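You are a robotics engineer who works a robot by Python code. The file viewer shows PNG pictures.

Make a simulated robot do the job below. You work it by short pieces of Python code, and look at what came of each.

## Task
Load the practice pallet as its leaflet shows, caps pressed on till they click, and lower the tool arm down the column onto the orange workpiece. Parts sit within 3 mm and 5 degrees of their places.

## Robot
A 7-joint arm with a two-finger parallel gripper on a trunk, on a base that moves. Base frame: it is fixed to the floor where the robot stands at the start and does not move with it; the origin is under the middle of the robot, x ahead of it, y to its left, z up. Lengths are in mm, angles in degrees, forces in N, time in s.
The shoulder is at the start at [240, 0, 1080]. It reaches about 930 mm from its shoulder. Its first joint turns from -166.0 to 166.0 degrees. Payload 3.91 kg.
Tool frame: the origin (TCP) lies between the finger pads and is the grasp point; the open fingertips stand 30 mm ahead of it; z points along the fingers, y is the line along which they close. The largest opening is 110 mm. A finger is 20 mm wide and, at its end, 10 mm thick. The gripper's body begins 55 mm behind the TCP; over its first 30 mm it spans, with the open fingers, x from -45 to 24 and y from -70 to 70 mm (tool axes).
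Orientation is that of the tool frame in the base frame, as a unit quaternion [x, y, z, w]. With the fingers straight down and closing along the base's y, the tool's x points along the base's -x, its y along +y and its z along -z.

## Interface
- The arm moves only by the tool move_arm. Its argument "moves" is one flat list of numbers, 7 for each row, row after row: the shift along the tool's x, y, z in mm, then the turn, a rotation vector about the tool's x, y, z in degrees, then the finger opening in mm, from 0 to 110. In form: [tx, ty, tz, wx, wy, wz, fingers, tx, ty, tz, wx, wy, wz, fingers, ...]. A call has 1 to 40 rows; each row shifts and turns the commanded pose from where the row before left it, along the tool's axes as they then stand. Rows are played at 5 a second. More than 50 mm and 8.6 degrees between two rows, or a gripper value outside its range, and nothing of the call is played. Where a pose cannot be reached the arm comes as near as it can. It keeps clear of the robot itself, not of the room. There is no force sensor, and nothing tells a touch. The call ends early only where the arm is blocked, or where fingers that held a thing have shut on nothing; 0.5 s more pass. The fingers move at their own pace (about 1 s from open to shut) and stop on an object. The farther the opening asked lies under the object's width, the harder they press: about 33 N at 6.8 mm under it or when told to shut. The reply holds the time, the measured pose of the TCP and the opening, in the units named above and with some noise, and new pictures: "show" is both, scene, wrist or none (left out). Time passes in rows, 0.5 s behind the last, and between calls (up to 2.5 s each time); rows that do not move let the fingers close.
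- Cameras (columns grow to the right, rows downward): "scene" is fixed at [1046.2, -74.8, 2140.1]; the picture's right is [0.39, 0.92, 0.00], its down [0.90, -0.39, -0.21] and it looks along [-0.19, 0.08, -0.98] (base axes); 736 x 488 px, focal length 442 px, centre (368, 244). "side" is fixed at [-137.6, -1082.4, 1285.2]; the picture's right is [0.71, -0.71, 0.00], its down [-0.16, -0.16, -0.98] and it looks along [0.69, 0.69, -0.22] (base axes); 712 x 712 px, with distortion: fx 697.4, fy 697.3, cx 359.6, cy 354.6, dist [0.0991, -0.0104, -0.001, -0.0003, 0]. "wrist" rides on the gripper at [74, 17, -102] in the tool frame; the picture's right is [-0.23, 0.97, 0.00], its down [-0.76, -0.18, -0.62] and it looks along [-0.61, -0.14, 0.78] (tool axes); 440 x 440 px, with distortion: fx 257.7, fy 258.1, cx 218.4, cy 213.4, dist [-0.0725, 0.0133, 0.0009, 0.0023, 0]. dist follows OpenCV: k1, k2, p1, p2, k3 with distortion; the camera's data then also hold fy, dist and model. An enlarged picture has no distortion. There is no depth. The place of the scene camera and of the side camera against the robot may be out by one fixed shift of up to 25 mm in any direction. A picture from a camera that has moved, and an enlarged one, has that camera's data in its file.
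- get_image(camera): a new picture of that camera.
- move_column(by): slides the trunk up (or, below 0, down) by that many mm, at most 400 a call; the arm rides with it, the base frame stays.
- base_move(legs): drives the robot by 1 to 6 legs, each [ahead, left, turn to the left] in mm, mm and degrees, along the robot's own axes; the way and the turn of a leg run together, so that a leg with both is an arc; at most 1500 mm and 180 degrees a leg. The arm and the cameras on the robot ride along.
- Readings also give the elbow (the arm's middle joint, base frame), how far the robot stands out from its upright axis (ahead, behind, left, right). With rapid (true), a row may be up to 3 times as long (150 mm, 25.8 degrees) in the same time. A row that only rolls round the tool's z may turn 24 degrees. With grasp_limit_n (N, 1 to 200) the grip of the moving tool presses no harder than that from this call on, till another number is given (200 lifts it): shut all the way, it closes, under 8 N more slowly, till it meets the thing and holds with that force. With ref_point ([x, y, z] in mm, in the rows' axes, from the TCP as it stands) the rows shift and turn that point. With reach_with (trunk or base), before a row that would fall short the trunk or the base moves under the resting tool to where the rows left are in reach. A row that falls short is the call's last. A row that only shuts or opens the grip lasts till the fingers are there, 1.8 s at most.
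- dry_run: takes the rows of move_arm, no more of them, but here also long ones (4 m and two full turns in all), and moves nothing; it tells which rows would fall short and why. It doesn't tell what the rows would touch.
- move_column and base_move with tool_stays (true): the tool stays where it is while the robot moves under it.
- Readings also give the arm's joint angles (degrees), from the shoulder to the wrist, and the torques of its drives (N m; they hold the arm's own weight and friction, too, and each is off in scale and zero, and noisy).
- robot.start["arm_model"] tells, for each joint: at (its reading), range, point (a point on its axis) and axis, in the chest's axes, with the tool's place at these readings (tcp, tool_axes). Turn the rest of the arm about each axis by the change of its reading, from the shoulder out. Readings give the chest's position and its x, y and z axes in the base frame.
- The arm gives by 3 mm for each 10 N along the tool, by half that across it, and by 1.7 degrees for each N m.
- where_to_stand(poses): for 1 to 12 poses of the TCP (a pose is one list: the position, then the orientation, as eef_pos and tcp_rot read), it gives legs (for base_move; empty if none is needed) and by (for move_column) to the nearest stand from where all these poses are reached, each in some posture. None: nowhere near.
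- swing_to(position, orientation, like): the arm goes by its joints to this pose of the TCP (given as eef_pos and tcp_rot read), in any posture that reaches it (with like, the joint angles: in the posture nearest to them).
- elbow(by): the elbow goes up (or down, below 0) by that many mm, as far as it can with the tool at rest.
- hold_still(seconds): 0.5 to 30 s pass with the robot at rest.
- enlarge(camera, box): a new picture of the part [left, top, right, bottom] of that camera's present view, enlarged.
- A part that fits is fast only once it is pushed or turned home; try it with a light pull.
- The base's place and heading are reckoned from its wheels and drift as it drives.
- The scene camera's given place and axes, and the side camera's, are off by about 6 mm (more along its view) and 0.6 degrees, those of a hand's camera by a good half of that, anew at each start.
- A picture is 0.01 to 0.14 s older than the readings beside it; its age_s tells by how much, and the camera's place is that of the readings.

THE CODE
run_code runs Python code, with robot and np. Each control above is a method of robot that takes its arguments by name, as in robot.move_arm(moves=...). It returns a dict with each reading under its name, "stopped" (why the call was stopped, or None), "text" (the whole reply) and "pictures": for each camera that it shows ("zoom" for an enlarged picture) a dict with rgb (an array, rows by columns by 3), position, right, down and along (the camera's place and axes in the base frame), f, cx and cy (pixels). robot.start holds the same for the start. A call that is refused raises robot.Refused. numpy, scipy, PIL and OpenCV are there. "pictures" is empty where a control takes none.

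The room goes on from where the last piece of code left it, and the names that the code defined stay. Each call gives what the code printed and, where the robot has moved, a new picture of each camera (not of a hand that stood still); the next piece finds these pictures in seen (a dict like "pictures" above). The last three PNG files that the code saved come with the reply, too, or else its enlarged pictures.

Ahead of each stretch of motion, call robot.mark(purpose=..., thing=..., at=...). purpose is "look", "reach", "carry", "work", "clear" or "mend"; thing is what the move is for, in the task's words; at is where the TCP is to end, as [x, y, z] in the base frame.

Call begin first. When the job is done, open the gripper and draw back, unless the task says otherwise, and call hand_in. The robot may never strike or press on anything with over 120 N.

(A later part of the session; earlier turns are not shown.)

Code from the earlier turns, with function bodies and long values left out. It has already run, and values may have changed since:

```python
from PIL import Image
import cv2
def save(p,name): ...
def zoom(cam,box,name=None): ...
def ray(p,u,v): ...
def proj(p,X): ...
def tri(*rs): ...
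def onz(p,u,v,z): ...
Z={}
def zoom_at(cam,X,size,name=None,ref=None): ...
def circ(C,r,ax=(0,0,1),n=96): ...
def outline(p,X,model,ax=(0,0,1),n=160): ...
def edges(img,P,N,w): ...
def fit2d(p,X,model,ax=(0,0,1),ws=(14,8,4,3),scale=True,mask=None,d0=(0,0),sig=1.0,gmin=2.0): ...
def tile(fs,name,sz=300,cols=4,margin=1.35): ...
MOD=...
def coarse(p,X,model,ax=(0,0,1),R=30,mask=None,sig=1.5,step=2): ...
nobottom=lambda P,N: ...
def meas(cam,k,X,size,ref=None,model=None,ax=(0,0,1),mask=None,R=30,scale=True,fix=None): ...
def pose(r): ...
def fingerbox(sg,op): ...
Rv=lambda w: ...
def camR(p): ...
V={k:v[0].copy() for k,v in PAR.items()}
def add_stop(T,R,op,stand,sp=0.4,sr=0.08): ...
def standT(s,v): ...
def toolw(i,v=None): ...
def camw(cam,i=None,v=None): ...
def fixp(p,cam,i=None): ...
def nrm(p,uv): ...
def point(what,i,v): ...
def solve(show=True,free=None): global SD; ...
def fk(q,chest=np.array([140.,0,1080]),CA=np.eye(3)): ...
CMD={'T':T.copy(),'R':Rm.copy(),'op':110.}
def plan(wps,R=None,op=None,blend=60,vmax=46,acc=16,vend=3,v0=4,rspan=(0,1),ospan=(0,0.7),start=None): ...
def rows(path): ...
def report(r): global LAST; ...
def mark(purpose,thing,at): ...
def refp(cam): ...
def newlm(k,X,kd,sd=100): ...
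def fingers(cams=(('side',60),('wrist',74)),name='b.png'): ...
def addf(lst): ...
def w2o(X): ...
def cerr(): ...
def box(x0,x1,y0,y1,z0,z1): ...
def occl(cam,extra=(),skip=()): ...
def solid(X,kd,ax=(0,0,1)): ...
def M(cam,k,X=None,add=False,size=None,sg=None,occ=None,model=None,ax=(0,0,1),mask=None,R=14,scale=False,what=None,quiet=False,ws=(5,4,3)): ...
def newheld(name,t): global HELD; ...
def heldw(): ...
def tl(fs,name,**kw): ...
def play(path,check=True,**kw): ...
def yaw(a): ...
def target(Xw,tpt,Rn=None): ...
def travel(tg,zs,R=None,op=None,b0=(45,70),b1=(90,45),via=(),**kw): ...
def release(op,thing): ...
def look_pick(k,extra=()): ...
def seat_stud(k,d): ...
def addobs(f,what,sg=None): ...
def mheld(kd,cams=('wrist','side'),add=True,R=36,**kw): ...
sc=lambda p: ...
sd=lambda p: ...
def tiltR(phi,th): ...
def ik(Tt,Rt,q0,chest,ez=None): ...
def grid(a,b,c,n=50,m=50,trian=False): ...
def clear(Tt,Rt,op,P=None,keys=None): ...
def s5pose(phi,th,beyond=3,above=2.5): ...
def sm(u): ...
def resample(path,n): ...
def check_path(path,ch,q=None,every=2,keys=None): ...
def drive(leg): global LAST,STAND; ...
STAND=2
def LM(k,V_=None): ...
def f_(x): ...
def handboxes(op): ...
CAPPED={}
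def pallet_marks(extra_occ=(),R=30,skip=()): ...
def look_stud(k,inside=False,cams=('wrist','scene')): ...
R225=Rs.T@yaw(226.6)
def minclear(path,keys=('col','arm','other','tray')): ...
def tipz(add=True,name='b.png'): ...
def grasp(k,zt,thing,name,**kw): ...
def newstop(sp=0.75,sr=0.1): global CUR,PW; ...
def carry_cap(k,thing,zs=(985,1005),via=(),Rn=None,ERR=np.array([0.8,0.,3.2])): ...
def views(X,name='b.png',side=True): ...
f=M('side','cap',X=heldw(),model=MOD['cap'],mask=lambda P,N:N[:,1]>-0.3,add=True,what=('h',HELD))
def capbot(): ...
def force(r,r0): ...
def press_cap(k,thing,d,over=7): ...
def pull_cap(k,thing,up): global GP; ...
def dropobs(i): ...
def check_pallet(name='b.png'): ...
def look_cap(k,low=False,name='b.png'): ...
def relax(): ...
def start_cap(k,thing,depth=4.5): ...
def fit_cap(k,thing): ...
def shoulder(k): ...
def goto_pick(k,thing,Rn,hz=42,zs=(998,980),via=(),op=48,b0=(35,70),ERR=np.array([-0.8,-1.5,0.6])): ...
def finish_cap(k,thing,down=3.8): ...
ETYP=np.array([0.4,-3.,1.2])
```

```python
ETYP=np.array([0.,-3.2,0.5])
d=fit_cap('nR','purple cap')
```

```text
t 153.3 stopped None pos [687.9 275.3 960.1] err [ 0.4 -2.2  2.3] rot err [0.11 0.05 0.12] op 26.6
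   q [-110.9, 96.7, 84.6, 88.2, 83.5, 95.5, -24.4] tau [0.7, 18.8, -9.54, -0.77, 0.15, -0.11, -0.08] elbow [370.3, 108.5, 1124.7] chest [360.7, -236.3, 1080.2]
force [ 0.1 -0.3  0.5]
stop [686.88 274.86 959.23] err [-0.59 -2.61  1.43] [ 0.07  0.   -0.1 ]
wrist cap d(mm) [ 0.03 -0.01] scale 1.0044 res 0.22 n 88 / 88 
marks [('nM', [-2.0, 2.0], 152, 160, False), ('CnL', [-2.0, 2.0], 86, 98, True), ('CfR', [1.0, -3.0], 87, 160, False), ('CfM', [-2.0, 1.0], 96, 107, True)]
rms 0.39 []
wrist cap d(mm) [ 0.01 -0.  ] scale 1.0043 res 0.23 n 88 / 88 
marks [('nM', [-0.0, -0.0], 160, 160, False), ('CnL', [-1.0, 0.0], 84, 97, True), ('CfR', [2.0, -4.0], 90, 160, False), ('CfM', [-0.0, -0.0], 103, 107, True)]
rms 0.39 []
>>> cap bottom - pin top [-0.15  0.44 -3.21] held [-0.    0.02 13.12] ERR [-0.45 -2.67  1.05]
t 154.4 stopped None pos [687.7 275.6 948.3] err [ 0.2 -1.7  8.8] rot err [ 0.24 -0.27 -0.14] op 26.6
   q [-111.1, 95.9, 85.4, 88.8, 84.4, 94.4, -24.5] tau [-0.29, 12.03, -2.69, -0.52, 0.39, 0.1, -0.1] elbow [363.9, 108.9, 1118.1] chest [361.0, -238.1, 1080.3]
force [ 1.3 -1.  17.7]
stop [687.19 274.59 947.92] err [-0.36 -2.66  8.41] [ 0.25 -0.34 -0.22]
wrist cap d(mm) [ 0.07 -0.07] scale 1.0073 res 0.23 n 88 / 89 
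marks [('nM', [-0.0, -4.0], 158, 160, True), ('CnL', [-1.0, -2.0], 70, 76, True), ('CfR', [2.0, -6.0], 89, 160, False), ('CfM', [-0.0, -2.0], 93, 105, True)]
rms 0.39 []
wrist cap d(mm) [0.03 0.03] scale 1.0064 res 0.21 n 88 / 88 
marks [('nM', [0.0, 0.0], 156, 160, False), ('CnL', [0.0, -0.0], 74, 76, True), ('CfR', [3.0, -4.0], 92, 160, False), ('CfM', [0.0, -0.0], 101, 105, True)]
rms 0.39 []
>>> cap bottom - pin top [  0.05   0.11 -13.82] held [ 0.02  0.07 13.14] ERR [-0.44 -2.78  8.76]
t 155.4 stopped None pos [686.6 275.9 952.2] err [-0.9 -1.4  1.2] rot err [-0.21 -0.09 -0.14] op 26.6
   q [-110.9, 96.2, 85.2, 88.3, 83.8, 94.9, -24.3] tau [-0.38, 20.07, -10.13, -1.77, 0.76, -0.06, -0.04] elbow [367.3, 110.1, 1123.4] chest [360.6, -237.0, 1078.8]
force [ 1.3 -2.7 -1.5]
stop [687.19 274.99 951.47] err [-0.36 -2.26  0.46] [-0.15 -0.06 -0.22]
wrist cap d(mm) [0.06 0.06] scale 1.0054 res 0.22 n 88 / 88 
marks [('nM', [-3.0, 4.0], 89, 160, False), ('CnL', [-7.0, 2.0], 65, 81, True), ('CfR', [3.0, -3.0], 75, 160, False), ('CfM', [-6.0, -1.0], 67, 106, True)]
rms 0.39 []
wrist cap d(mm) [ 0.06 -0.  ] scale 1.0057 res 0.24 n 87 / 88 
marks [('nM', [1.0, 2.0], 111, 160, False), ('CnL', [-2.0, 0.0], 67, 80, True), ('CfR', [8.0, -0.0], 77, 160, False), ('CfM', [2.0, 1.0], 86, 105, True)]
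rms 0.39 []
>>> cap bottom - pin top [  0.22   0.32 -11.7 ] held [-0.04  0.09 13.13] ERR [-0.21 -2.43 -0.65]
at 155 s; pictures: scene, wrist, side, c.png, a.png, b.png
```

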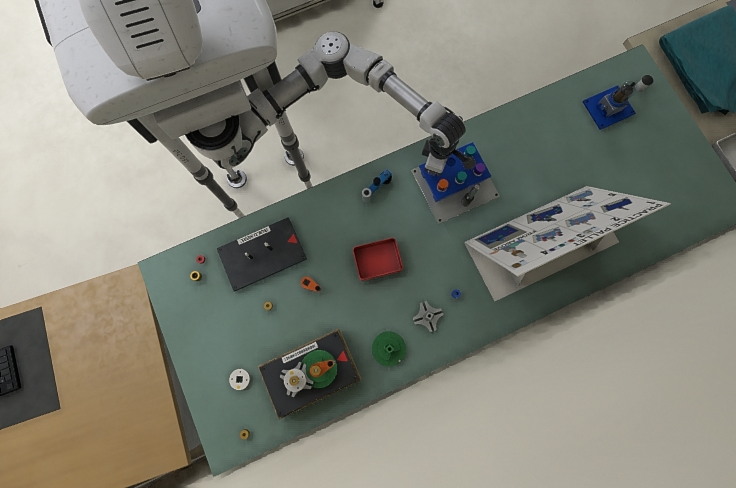

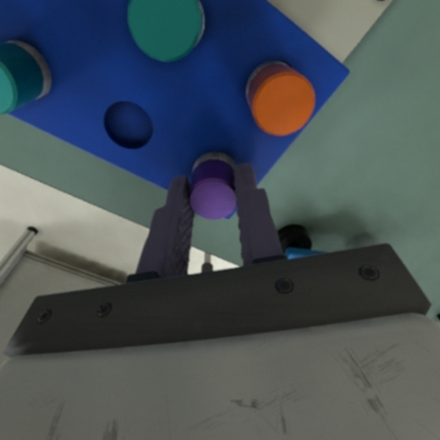

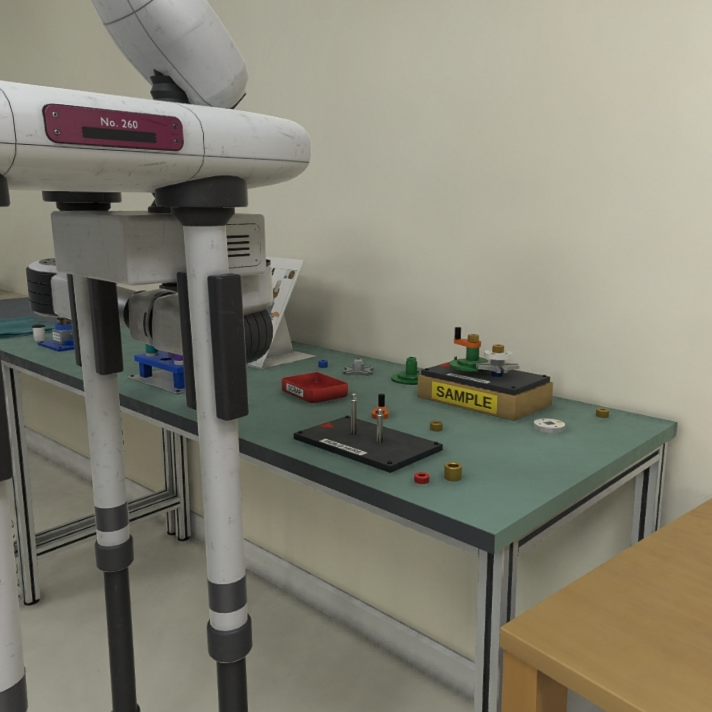

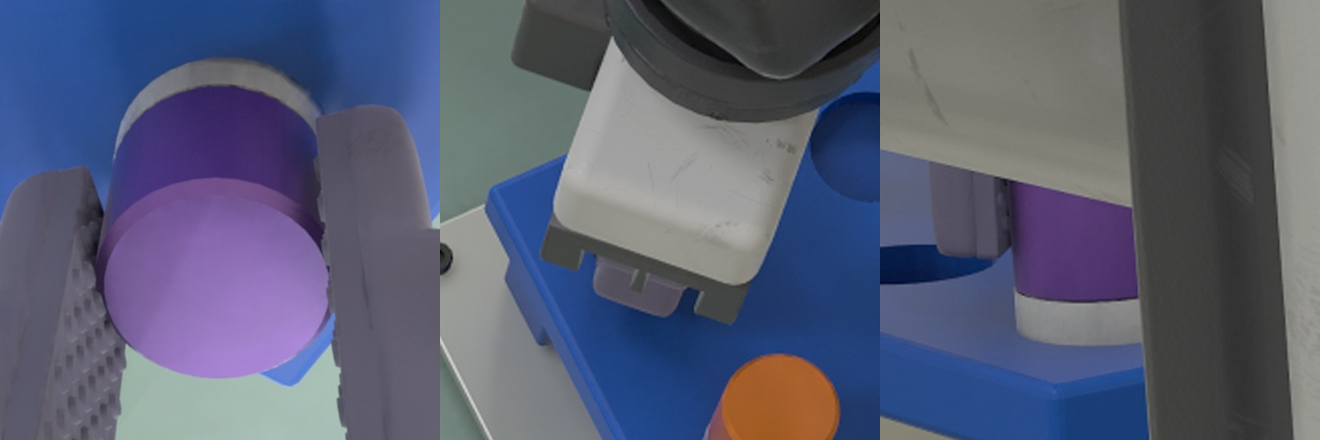

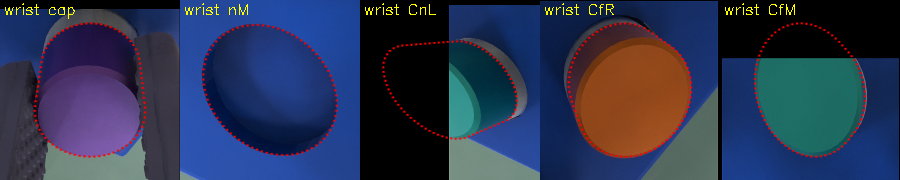

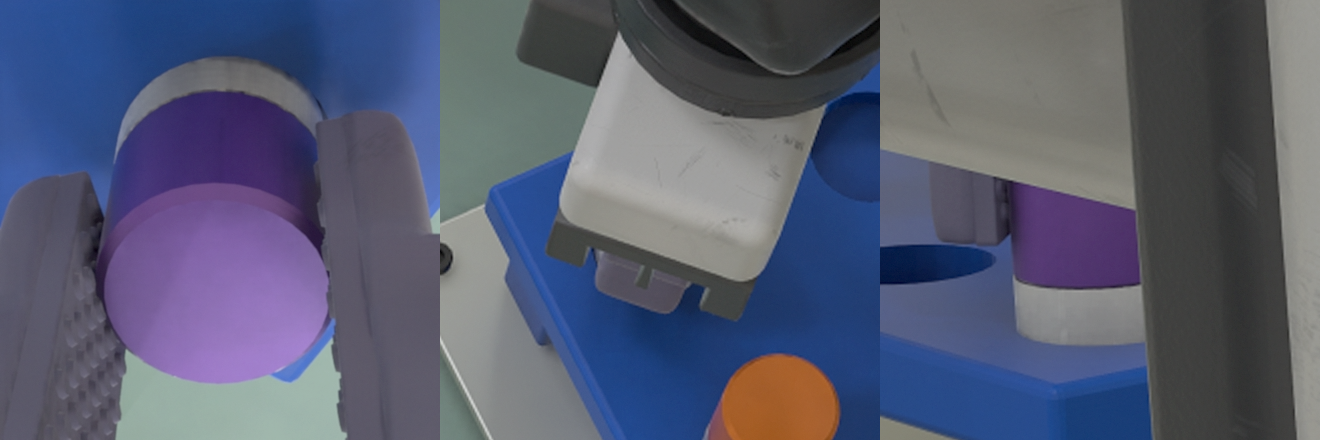

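```python
b=fixp(Z['pal_side'],'side'); C=LM('col')
for z in (902,904,906,908): print(z,proj(b,np.array([C[0],C[1],z])).round(1))
finish_cap('nR','purple cap',down=3.4)
CMD['R']=Rv([0.08,0.09,-0.17])@CMD['R']
goto_pick('sl','brass sleeve',R225,zs=(1003,1003),op=42,ERR=np.array([-1.,-3,0.3]),via=[[735,-250,1003]])
look_pick('sl',extra=('t1',)[:0]); check_pallet()
im=b['rgb'].copy()
for z,r_ in ((C[2],6.4),(905,13)): 
    for q in proj(b,circ([C[0],C[1],z],r_,n=24)): cv2.circle(im,tuple(q.astype(int)),0,(255,0,0),-1)
save(cv2.resize(im[60:380,400:600],None,fx=2.5,fy=2.5,interpolation=cv2.INTER_CUBIC),'c.png')
```

```text
902 [499.  308.2]
904 [498.8 303.4]
906 [498.6 298.7]
908 [498.4 294. ]
t 155.8 stopped None pos [686.  275.2 949.6] err [-1.6 -1.6  2. ] rot err [-0.06 -0.15 -0.14] op 26.6
   q [-111.1, 96.0, 85.3, 88.6, 84.0, 94.7, -24.4] tau [-0.45, 18.77, -8.49, -1.35, 0.63, 0.19, -0.1] elbow [366.9, 112.4, 1120.4] chest [360.5, -237.0, 1079.0]
t 156.5 stopped None pos [687.7 274.7 948. ] err [ 0.1 -2.1  0.4] rot err [-0.06 -0.15 -0.14] op 43.7
   q [-111.0, 95.9, 85.4, 88.6, 84.1, 94.6, -24.3] tau [0.65, 18.69, -9.71, -0.69, 0.1, -0.14, -0.1] elbow [366.9, 112.4, 1120.4] chest [360.4, -236.9, 1079.0]
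clearance 38
t 161.4 stopped None pos [ 699.  -482.5  912.1] err [ 0.4 -1.1  0.8] rot err [-0.06 -0.15 -0.14] op 43.7
   q [-22.4, 107.1, 90.5, 134.5, 78.1, 77.8, -157.0] tau [0.8, 13.02, -7.71, -1.5, 0.11, -0.11, -0.07] elbow [793.1, -142.9, 1186.3] chest [360.6, -237.4, 1080.7]
stop [ 698.05 -482.44  911.83] err [-0.56 -1.08  0.51] [-0.11 -0.1  -0.29]
wrist sl d(mm) [-0.69  0.7 ] scale 1.0063 res 0.39 n 143 / 160 
side sl d(mm) [-0.03  0.3 ] scale 1.0 res 0.59 n 145 / 160 
rms 0.39 []
sl [ 695.13 -480.2 ] +- [0.51 0.35]
zt [848.33] +- [0.23]
st62 [ 0.65 -0.26 -0.24 -0.   -0.01  0.  ] +- [0.43 0.33 0.67 0.1  0.1  0.1 ]
good True top in tool [-2.1   0.1  41.96] ERR [ 0.09 -1.34  0.27]
scene CnL d(mm) [ 0.06 -0.08] scale 1.0 res 0.24 n 160 / 160 
scene CfL d(mm) [-0.01 -0.02] scale 1.0 res 0.26 n 155 / 160 
scene CfM d(mm) [-0.01  0.03] scale 1.0 res 0.21 n 160 / 160 
scene CfR d(mm) [ 0.   -0.02] scale 1.0 res 0.25 n 158 / 160 
scene CnR d(mm) [ 0.38 -0.44] scale 1.0 res 0.26 n 156 / 160 
side CnL d(mm) [ 0.05 -0.26] scale 1.0 res 0.25 n 127 / 160 
side CfL d(mm) [-0.13 -0.14] scale 1.0 res 0.27 n 143 / 160 
side CnR d(mm) [-0.59 -0.29] scale 1.0 res 0.29 n 63 / 89 
rms 0.38 []
CnL [678.2  397.7  935.22] +- [0.05 0.04 0.06]
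CfM [739.79 339.17 935.37] +- [0.03 0.02 0.07]
CfL [737.73 398.99 935.35] +- [0.06 0.07 0.11]
CfR [740.53 279.76 935.29] +- [0.22 0.24 0.67]
CnR [680.78 278.54 935.38] +- [0.15 0.18 0.21]
at 161 s; pictures: scene, wrist, side, a.png, b.png, c.png
```

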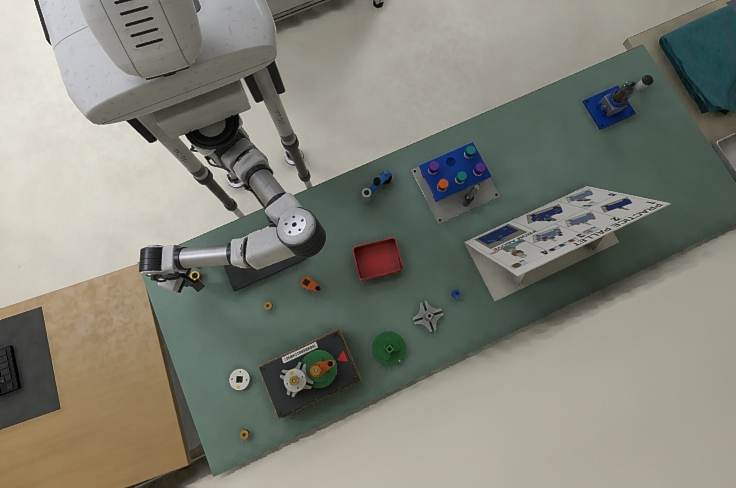

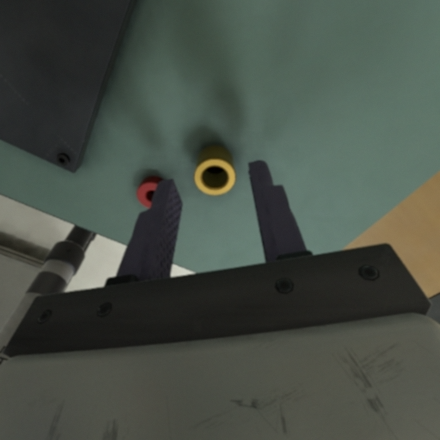

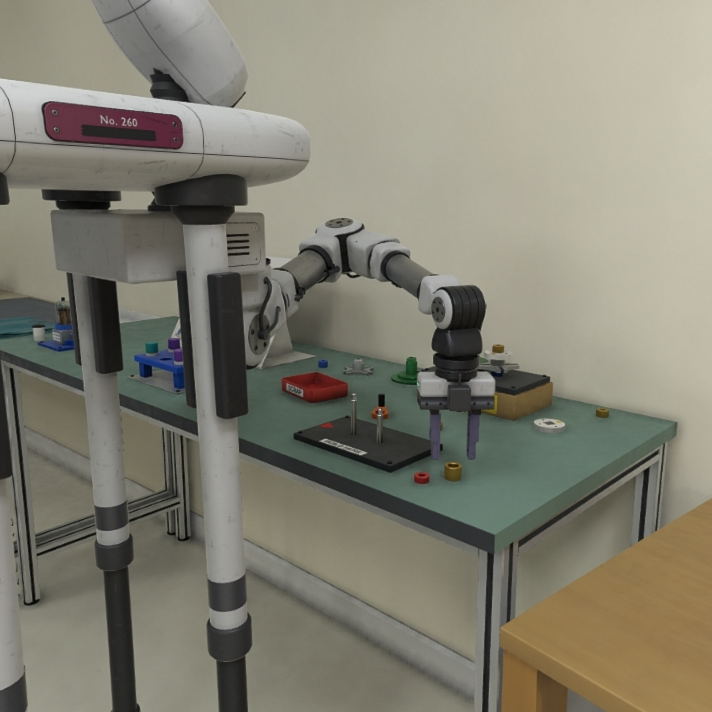

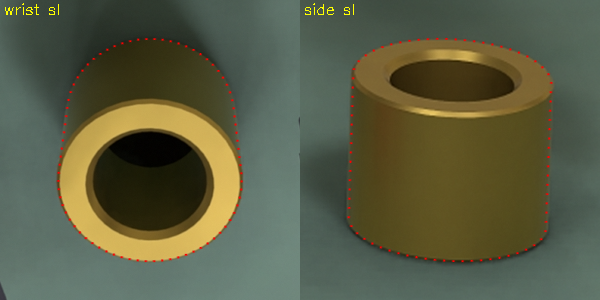

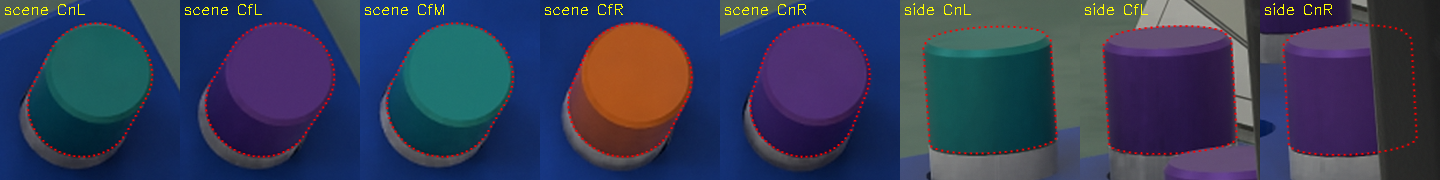

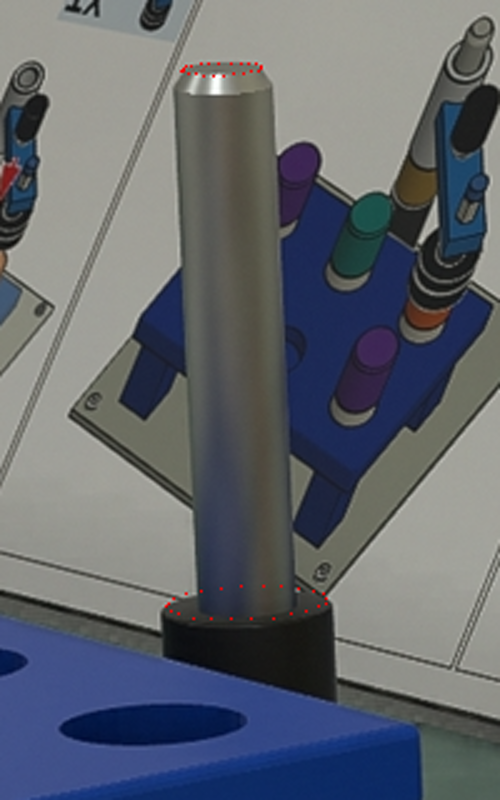

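```python
MOD['sl']=[[(12.8,0),(13.33,-0.55),(13.33,-21.4)]]; SH=21.4
grasp('sl',18.3,'brass sleeve','hs'); assert 23<LAST['opening']<28
Image.open('b.png').save('c.png')
ETYP=np.array([0.2,-1.8,0.8])
tg=w2o(LM('col')+[0,0,7+SH])-R225@V[HELD]-ETYP
path=travel(tg,(1005,1072),R=R225,b0=(70,70),b1=(70,24),via=[[735,-230,1020]]); mc=minclear(path); print('clearance',mc); assert mc>8
mark('carry','brass sleeve',tg-[0,0,97]); play(path); newstop()
def look_col(kd,H,withcol=True):
    for R_ in (30,10):
        fs=mheld(kd,cams=('wrist',),R=14) if withcol else []
        fs+=pallet_marks(solid(heldw(),kd),R=R_,skip=['col'])
        solve(show=False,free=[HELD,'st%d'%CUR])
    tl(fs,'a.png',sz=180,cols=7)
    d=heldw()-[0,0,H]-LM('col'); print('>>> bottom - column top',d.round(2),'held',V[HELD].round(2),'ERR',(w2o(toolw(CUR)[0])-CMD['T']).round(2),SD['st%d'%CUR].round(2))
    p=fixp(zoom_at('wrist',LM('col')-[0,0,10] if withcol else heldw(),130,ref=refp('wrist')),'wrist',CUR); im=cv2.resize(p['rgb'],None,fx=2,fy=2,interpolation=cv2.INTER_CUBIC)
    for X,mdl in ((LM('col'),[[(6.4,0),(8,-2.8),(8,-90)]]),(heldw(),MOD[kd])):
        for q in outline(p,X,mdl,n=70)[0]: cv2.circle(im,tuple((q*2).astype(int)),1,(255,0,0),-1)
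    save(im,'b.png'); return d
d=look_col('sl',SH); FREE=LAST
```

```text
t 163.2 stopped None pos [ 699.7 -484.6  888.2] err [ 2.4 -1.6  0.5] rot err [ 0.09 -0.21  0.37] op 25.8
   q [-21.0, 105.1, 94.2, 134.6, 82.0, 76.6, -158.9] tau [1.05, 13.06, -7.6, -1.14, -0.04, -0.07, -0.08] elbow [798.0, -145.5, 1174.7] chest [360.7, -237.3, 1080.7]
stop [ 698.49 -485.4   888.17] err [ 1.23 -2.41  0.51] [-0.03  0.02  0.38]
top in tool [ 0.01 -1.52 18.54]
wrist sl d(mm) [-0.11 -0.06] scale 1.0018 res 0.25 n 92 / 93 
side sl d(mm) [-0.54 -0.03] scale 1.0 res 0.49 n 68 / 100 
tip 1 dz mm 0.47 True
tip -1 dz mm 0.53 True
rms 0.38 []
hs [ 0.35 -0.02 18.16] +- [0.13 0.07 0.16]
st63 [-0.4   0.23 -0.45 -0.   -0.    0.  ] +- [0.57 0.43 0.3  0.1  0.1  0.1 ]
wrist sl d(mm) [-0.02 -0.  ] scale 0.9987 res 0.23 n 92 / 92 
side sl d(mm) [ 0. -0.] scale 1.0 res 0.42 n 68 / 99 
tip 1 dz mm 0.03 True
tip -1 dz mm 0.07 True
rms 0.38 []
hs [ 0.37 -0.04 18.14] +- [0.13 0.07 0.16]
st63 [-0.39  0.19 -0.48 -0.   -0.    0.  ] +- [0.57 0.43 0.3  0.1  0.1  0.1 ]
clearance 15
t 168.7 stopped None pos [ 803.7  337.8 1040.1] err [-2.  -0.3  0.2] rot err [ 0.05 -0.11  0.37] op 25.8
   q [-83.7, 103.2, 85.5, 47.2, 83.2, 102.0, -11.5] tau [0.47, 23.21, -7.29, -0.79, -0.05, -0.16, -0.09] elbow [536.4, 106.1, 1163.8] chest [360.7, -237.3, 1080.2]
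stop [ 802.38  336.93 1039.62] err [-3.28 -1.16 -0.23] [ 0.03 -0.03  0.25]
wrist sl d(mm) [-0.02 -0.03] scale 1.0009 res 0.27 n 90 / 92 
marks [('CnR', [2.0, 3.0], 129, 128, True), ('nM', [2.0, 4.0], 34, 42, True), ('CnL', [1.0, 4.0], 156, 160, True), ('CfR', [0.0, 4.0], 31, 29, True), ('CfM', [2.0, 4.0], 48, 50, True), ('CfL', [1.0, 4.0], 156, 160, True)]
rms 0.38 []
wrist sl d(mm) [ 0.01 -0.  ] scale 1.0009 res 0.29 n 89 / 92 
marks [('CnR', [0.0, -0.0], 129, 129, True), ('nM', [1.0, 0.0], 34, 38, True), ('CnL', [-0.0, 0.0], 159, 160, True), ('CfR', [-1.0, 1.0], 31, 31, True), ('CfM', [1.0, 0.0], 48, 48, True), ('CfL', [-0.0, -0.0], 158, 160, True)]
rms 0.38 []
>>> bottom - column top [-3.24  1.06  5.51] held [ 0.41 -0.03 18.15] ERR [-3.08 -0.75 -0.67] [0.23 0.22 0.3  0.08 0.09 0.06]
at 169 s; pictures: scene, wrist, side, c.png, a.png, b.png
```

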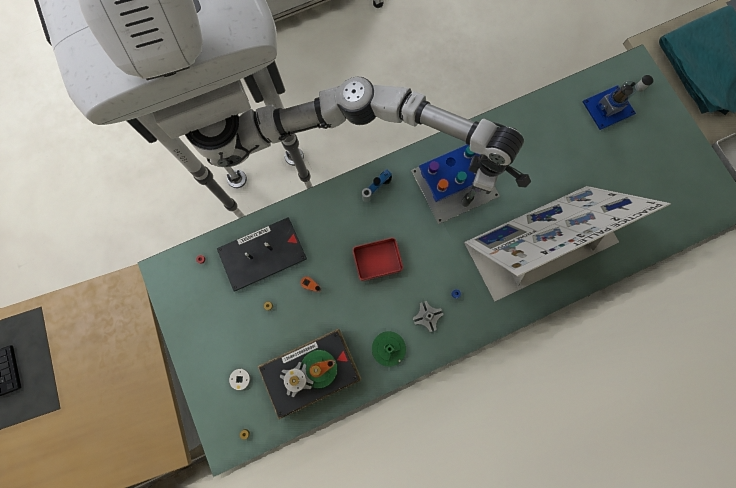

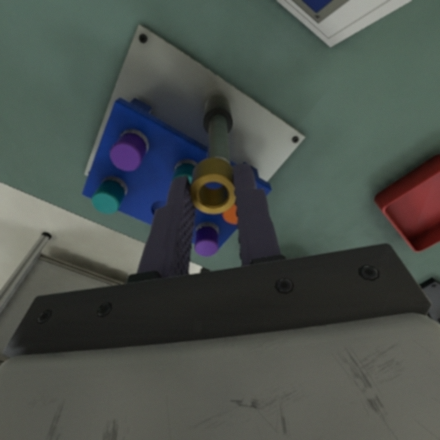

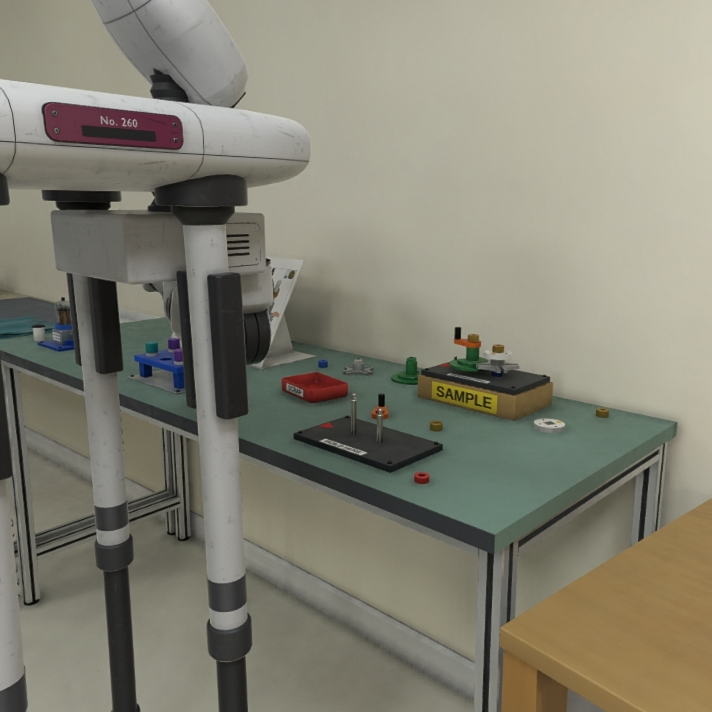

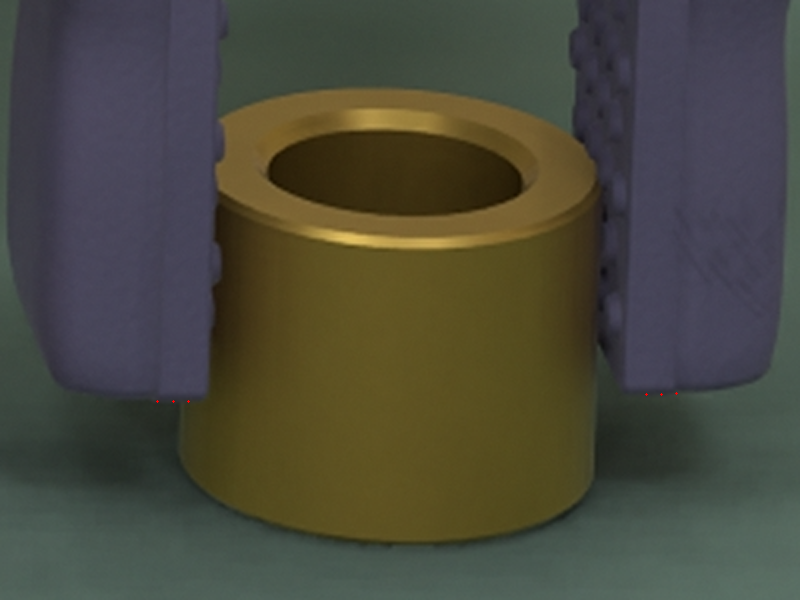

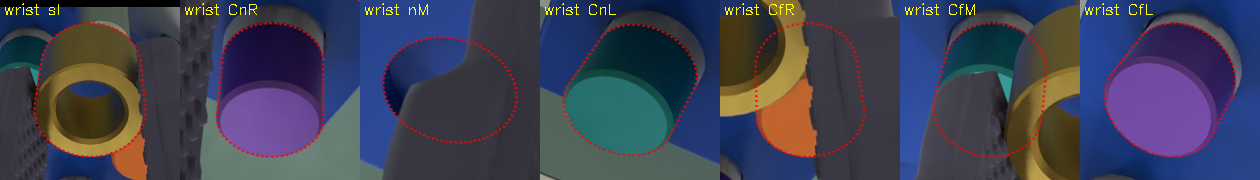

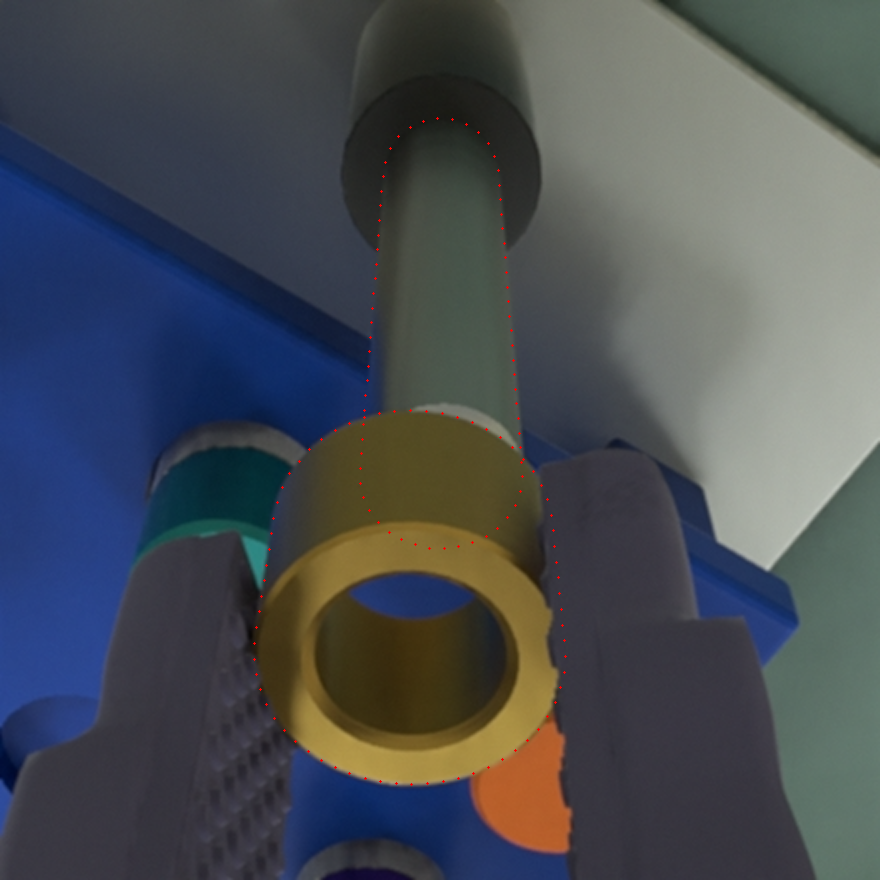

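```python
def hbot(H): return V[HELD]+toolw(CUR)[1].T@np.array([0,0,-H])
g=target(LM('col')+[0,0,1.5],hbot(SH)); mark('carry','brass sleeve',g-[0,0,91])
play(plan([g],vmax=4)); newstop(); d=look_col('sl',SH); FREE=LAST
assert np.linalg.norm(d[:2])<1.5
g=CMD['T']+[-0.8*d[0],-0.8*d[1],-d[2]-12]
play(plan([g+[0,0,11.5],g],blend=[(1,1)],vmax=4)); print(force(LAST,FREE)); newstop(); d=look_col('sl',SH)
```

```text
t 169.3 stopped None pos [ 807.9  334.9 1038.1] err [-1.  -2.1  2.3] rot err [ 0.05 -0.11  0.37] op 25.8
   q [-83.2, 102.9, 85.7, 46.9, 83.3, 101.8, -11.7] tau [0.31, 23.46, -6.91, -0.6, 0.04, -0.13, -0.11] elbow [538.8, 105.2, 1164.9] chest [360.8, -237.3, 1080.2]
stop [ 807.06  334.46 1036.24] err [-1.84 -2.55  0.4 ] [-0.05 -0.05  0.25]
wrist sl d(mm) [0.04 0.01] scale 1.0014 res 0.29 n 81 / 92 
marks [('CnR', [7.0, 1.0], 111, 108, True), ('nM', [8.0, 2.0], 46, 55, True), ('CnL', [9.0, 2.0], 156, 160, True), ('CfR', [7.0, 3.0], 41, 42, True), ('CfM', [9.0, 3.0], 66, 73, True), ('CfL', [10.0, 3.0], 159, 160, True)]
rms 0.38 []
wrist sl d(mm) [-0.06 -0.02] scale 1.0008 res 0.27 n 90 / 92 
marks [('CnR', [0.0, -0.0], 113, 112, True), ('nM', [1.0, 1.0], 46, 48, True), ('CnL', [1.0, 0.0], 157, 160, True), ('CfR', [-0.0, 1.0], 41, 41, True), ('CfM', [1.0, 0.0], 66, 66, True), ('CfL', [0.0, -0.0], 159, 160, True)]
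rms 0.38 []
>>> bottom - column top [ 0.96 -0.49  2.66] held [ 0.42 -0.04 18.15] ERR [-2.11 -1.25  0.49] [0.23 0.21 0.3  0.08 0.09 0.06]
t 170.4 stopped None pos [ 806.   336.6 1021.9] err [-2.1 -0.8  0.7] rot err [ 0.09 -0.21  0.37] op 25.8
   q [-84.1, 101.7, 86.0, 48.7, 83.6, 100.6, -12.4] tau [1.34, 23.78, -7.42, -0.76, -0.09, -0.14, -0.05] elbow [534.5, 108.8, 1156.5] chest [360.6, -237.3, 1080.2]
[-0.4  0.4 -0.9]
stop [ 805.55  335.82 1021.22] err [-2.58 -1.58  0.04] [-0.04 -0.17  0.24]
wrist sl d(mm) [-0.    0.01] scale 1.0009 res 0.22 n 90 / 92 
marks [('CnR', [1.0, -2.0], 72, 71, True), ('nM', [2.0, -0.0], 25, 26, True), ('CnL', [2.0, -0.0], 154, 160, True), ('CfR', [-1.0, -0.0], 53, 53, True), ('CfM', [1.0, 0.0], 59, 62, True), ('CfL', [2.0, 0.0], 158, 160, True)]
rms 0.38 []
wrist sl d(mm) [-0.02  0.  ] scale 1.0007 res 0.25 n 90 / 92 
marks [('CnR', [0.0, -1.0], 72, 72, True), ('nM', [0.0, -0.0], 25, 25, True), ('CnL', [0.0, -0.0], 157, 160, True), ('CfR', [-2.0, 1.0], 54, 53, True), ('CfM', [0.0, 0.0], 58, 59, True), ('CfL', [-0.0, -0.0], 160, 160, True)]
rms 0.38 []
>>> bottom - column top [  0.02  -0.27 -11.95] held [ 0.41 -0.05 18.15] ERR [-2.31 -1.41  0.53] [0.24 0.2  0.31 0.08 0.09 0.07]
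at 170 s; pictures: scene, wrist, side, a.png, b.png
```

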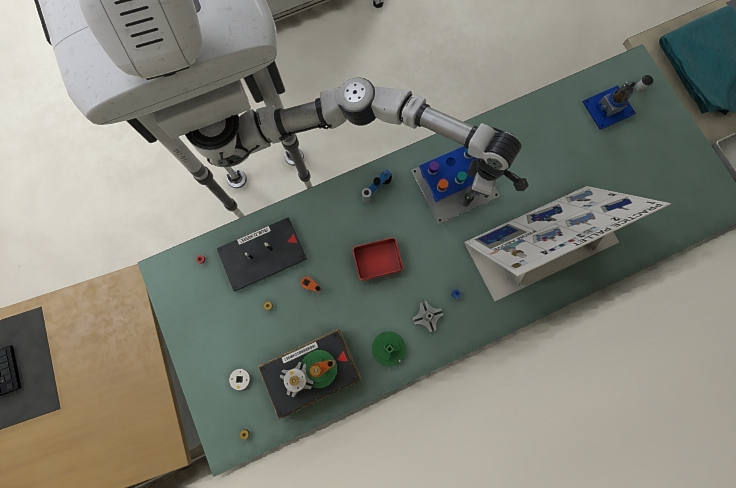

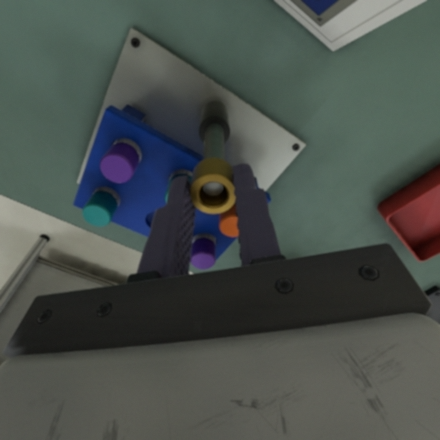

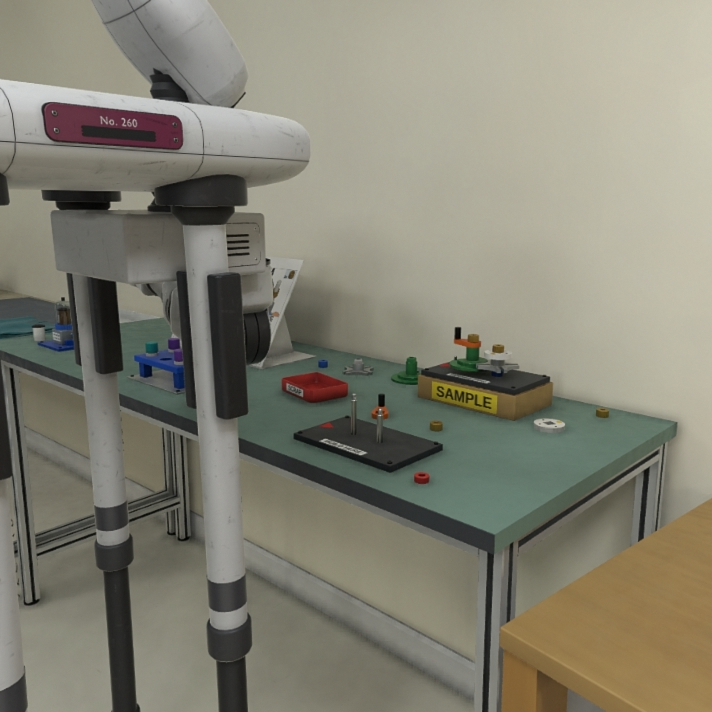

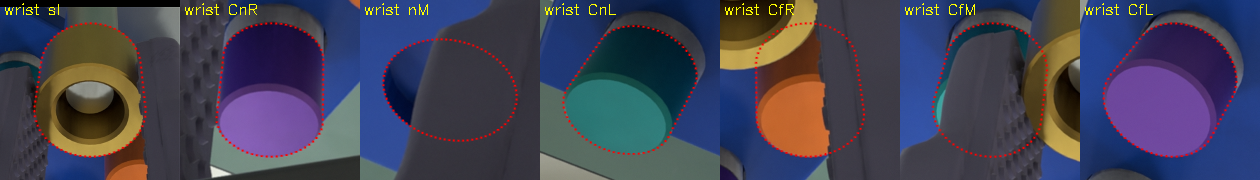

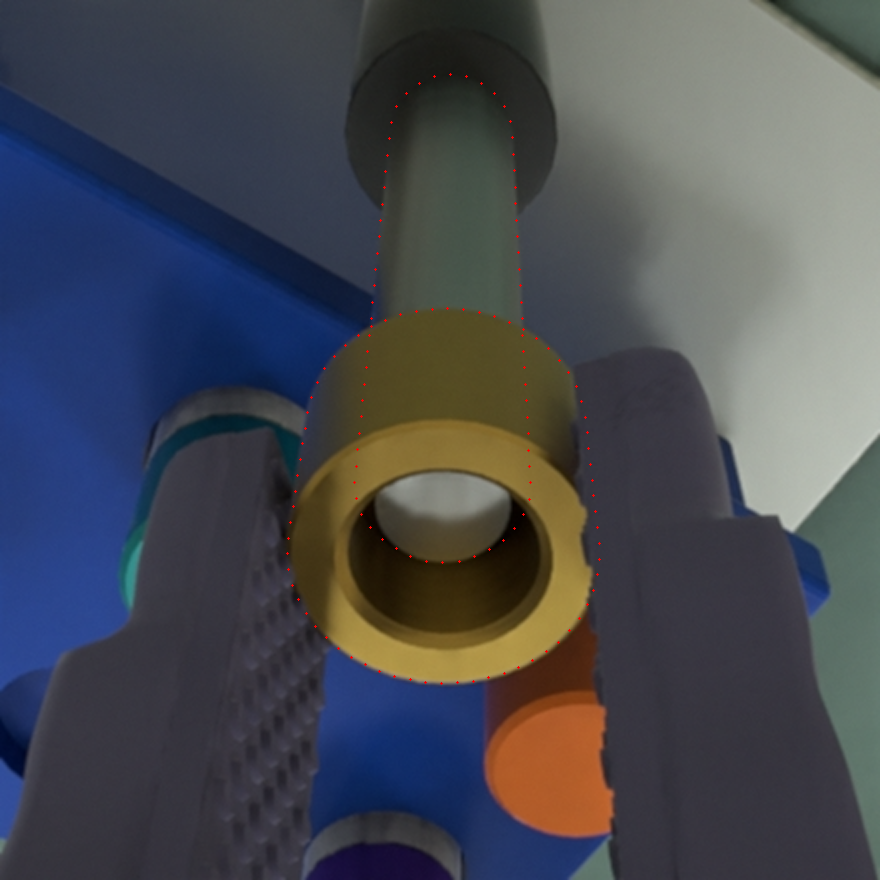

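```python
g=CMD['T']+[0,0.1,-(89.9+d[2])-0.3]; mark('carry','brass sleeve',g)
play(plan([g],vmax=12,acc=6,vend=2)); print(force(LAST,FREE)); newstop(); d=look_col('sl',SH,withcol=False)
```

```text
t 172.3 stopped None pos [806.3 336.6 945. ] err [-1.8 -0.9  2.1] rot err [ 0.2  -0.17  0.37] op 25.6
   q [-86.5, 95.9, 88.7, 54.3, 86.0, 94.4, -14.9] tau [0.72, 21.14, -6.82, -0.1, -0.07, -0.09, -0.11] elbow [520.1, 117.5, 1119.5] chest [360.5, -237.5, 1080.3]
[-0.3  0.6  2.7]
stop [806.09 336.45 944.33] err [-2.04 -1.06  1.4 ] [-0.04 -0.14  0.39]
marks [('CnL', [-4.0, 3.0], 90, 118, True), ('CfL', [-7.0, 3.0], 96, 160, False)]
rms 0.38 []
marks [('CnL', [-0.0, 1.0], 102, 116, True), ('CfL', [-2.0, -0.0], 122, 160, False)]
rms 0.38 []
>>> bottom - column top [  0.54   0.   -89.78] held [ 0.41 -0.05 18.15] ERR [-1.79 -1.24  0.95] [0.66 0.23 0.42 0.1  0.1  0.1 ]
at 172 s; pictures: scene, wrist, side, a.png, b.png
```

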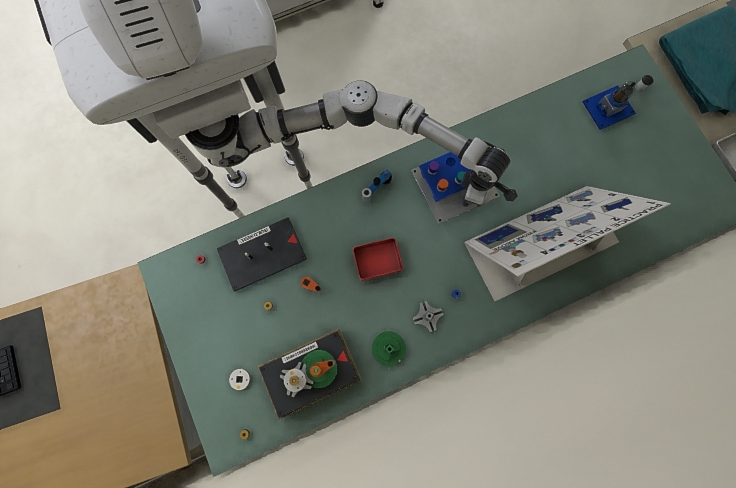

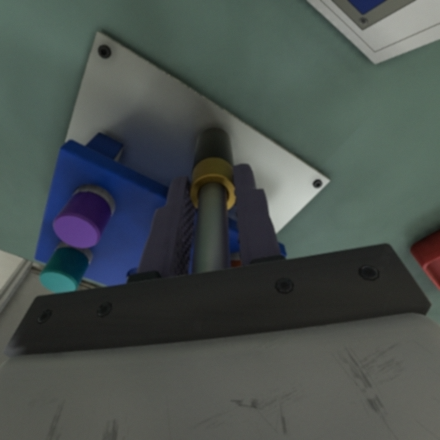

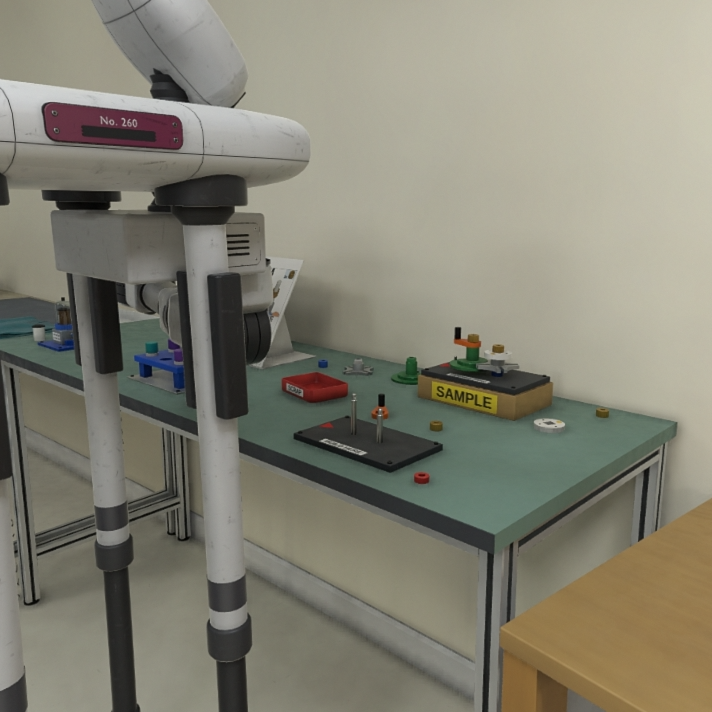

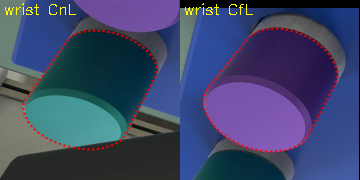

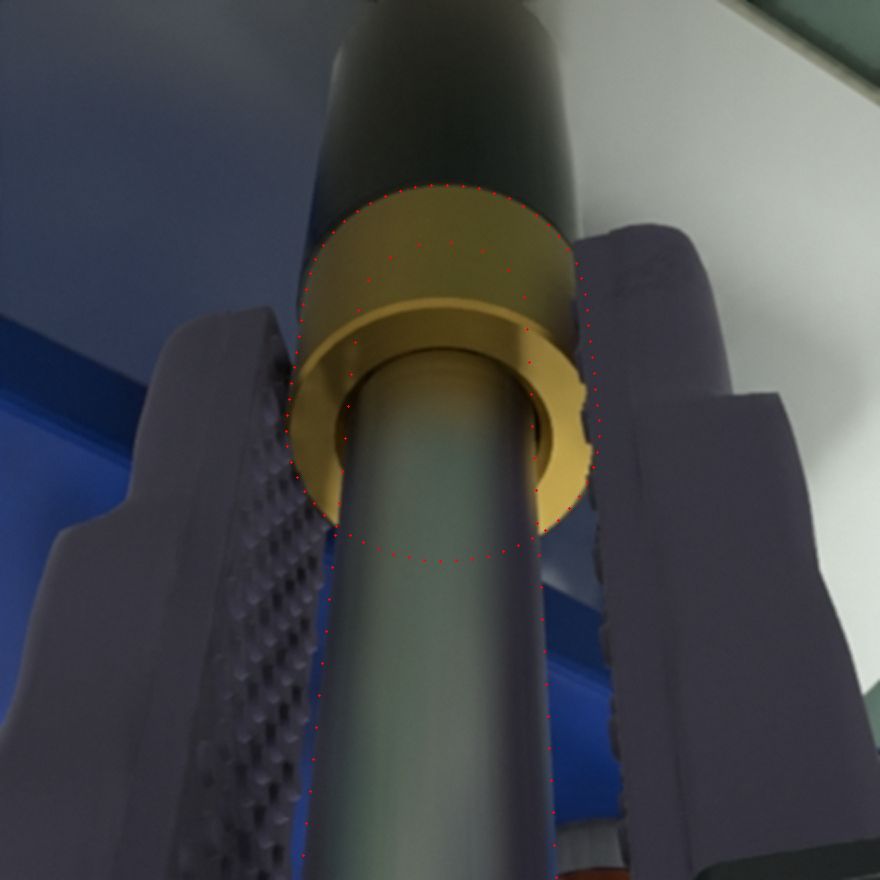

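```python
dropobs(CUR)
fs=[M('scene',k) for k in ('hub','knob')]
v=LM('nip')-LM('hub'); HA=np.degrees(np.arctan2(v[1],v[0])); v2=LM('knob')-LM('hub'); v3=LM('CfR')-LM('col')
print(HA,np.linalg.norm(v[:2]),np.degrees(np.arctan2(v2[1],v2[0])),np.linalg.norm(v2[:2]),np.degrees(np.arctan2(v3[1],v3[0]))%360,np.linalg.norm(v3[:2]))
release(38,'brass sleeve')
CMD['R']=Rv([0.02,-0.1,0.27])@CMD['R']; Rs,_=standT(STAND,V)
Rk=Rs.T@yaw(HA); c=CMD['T']; tg=w2o(LM('knob')+[0,0,42])-np.array([-1.8,-1.3,0.3])
path=plan([c+[0,0,55],c+[-45,-47,60],[tg[0],tg[1],1000],tg],R=Rk,op=38,blend=[(22,30),30,(70,30)],rspan=(0.24,0.95))
# quicken the part before the turn starts
k0=max(i for i,p_ in enumerate(path) if np.allclose(p_[1],CMD['R'])); path=path[:k0+1][::-1][::2][::-1]+path[k0+1:]
print(len(path),minclear(path,keys=('col',)),minclear(path,keys=('arm',))); assert minclear(path)>7
mark('reach','tool arm',tg-[0,0,31]); play(path)
look_pick('knob',extra=('hub',))
newlm('Csl',LM('col')-[0,0,89.9-SH],'sl',sd=1); f=M('scene','Csl',occ=[]); tl([f],'b.png',margin=2.5)
```

```text
scene hub d(mm) [-0.12  0.04] scale 1.0 res 0.21 n 157 / 160 
scene knob d(mm) [-0.11  0.06] scale 1.0 res 0.2 n 160 / 160 
113.59157569009189 84.44181714186303 113.17242548436553 43.955719957743064 226.2982993793272 85.15659768243945
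t 173.1 stopped None pos [806.1 335.9 942.2] err [-2.  -1.6 -0.7] rot err [ 0.05 -0.11  0.37] op 37.5
   q [-86.6, 95.8, 88.7, 54.5, 86.0, 94.3, -15.0] tau [0.85, 22.71, -7.74, -0.4, 0.04, -0.15, -0.11] elbow [518.3, 116.5, 1119.2] chest [360.6, -237.4, 1080.2]
28 10 13
Traceback (most recent call last):
  File "code72", line 12, in <module>
    mark('reach','tool arm',tg-[0,0,31]); play(path)
                                          ~~~~^^^^^^
  File "code23", line 7, in play
    if 'every row is in reach' not in d['text']: raise RuntimeError(d['text'])
                                                 ^^^^^^^^^^^^^^^^^^^^^^^^^^^^^
RuntimeError: would fall short: row 27, 28 (row 27: the arm would meet the robot's body; short by 10.0 mm and 0.0 degrees; another posture of the arm reaches the last pose; with reach_with the robot looks for a place from which the rows are in reach)
at 173 s; pictures: scene, wrist, side, 1220_zoom.png, 1221_zoom.png
```

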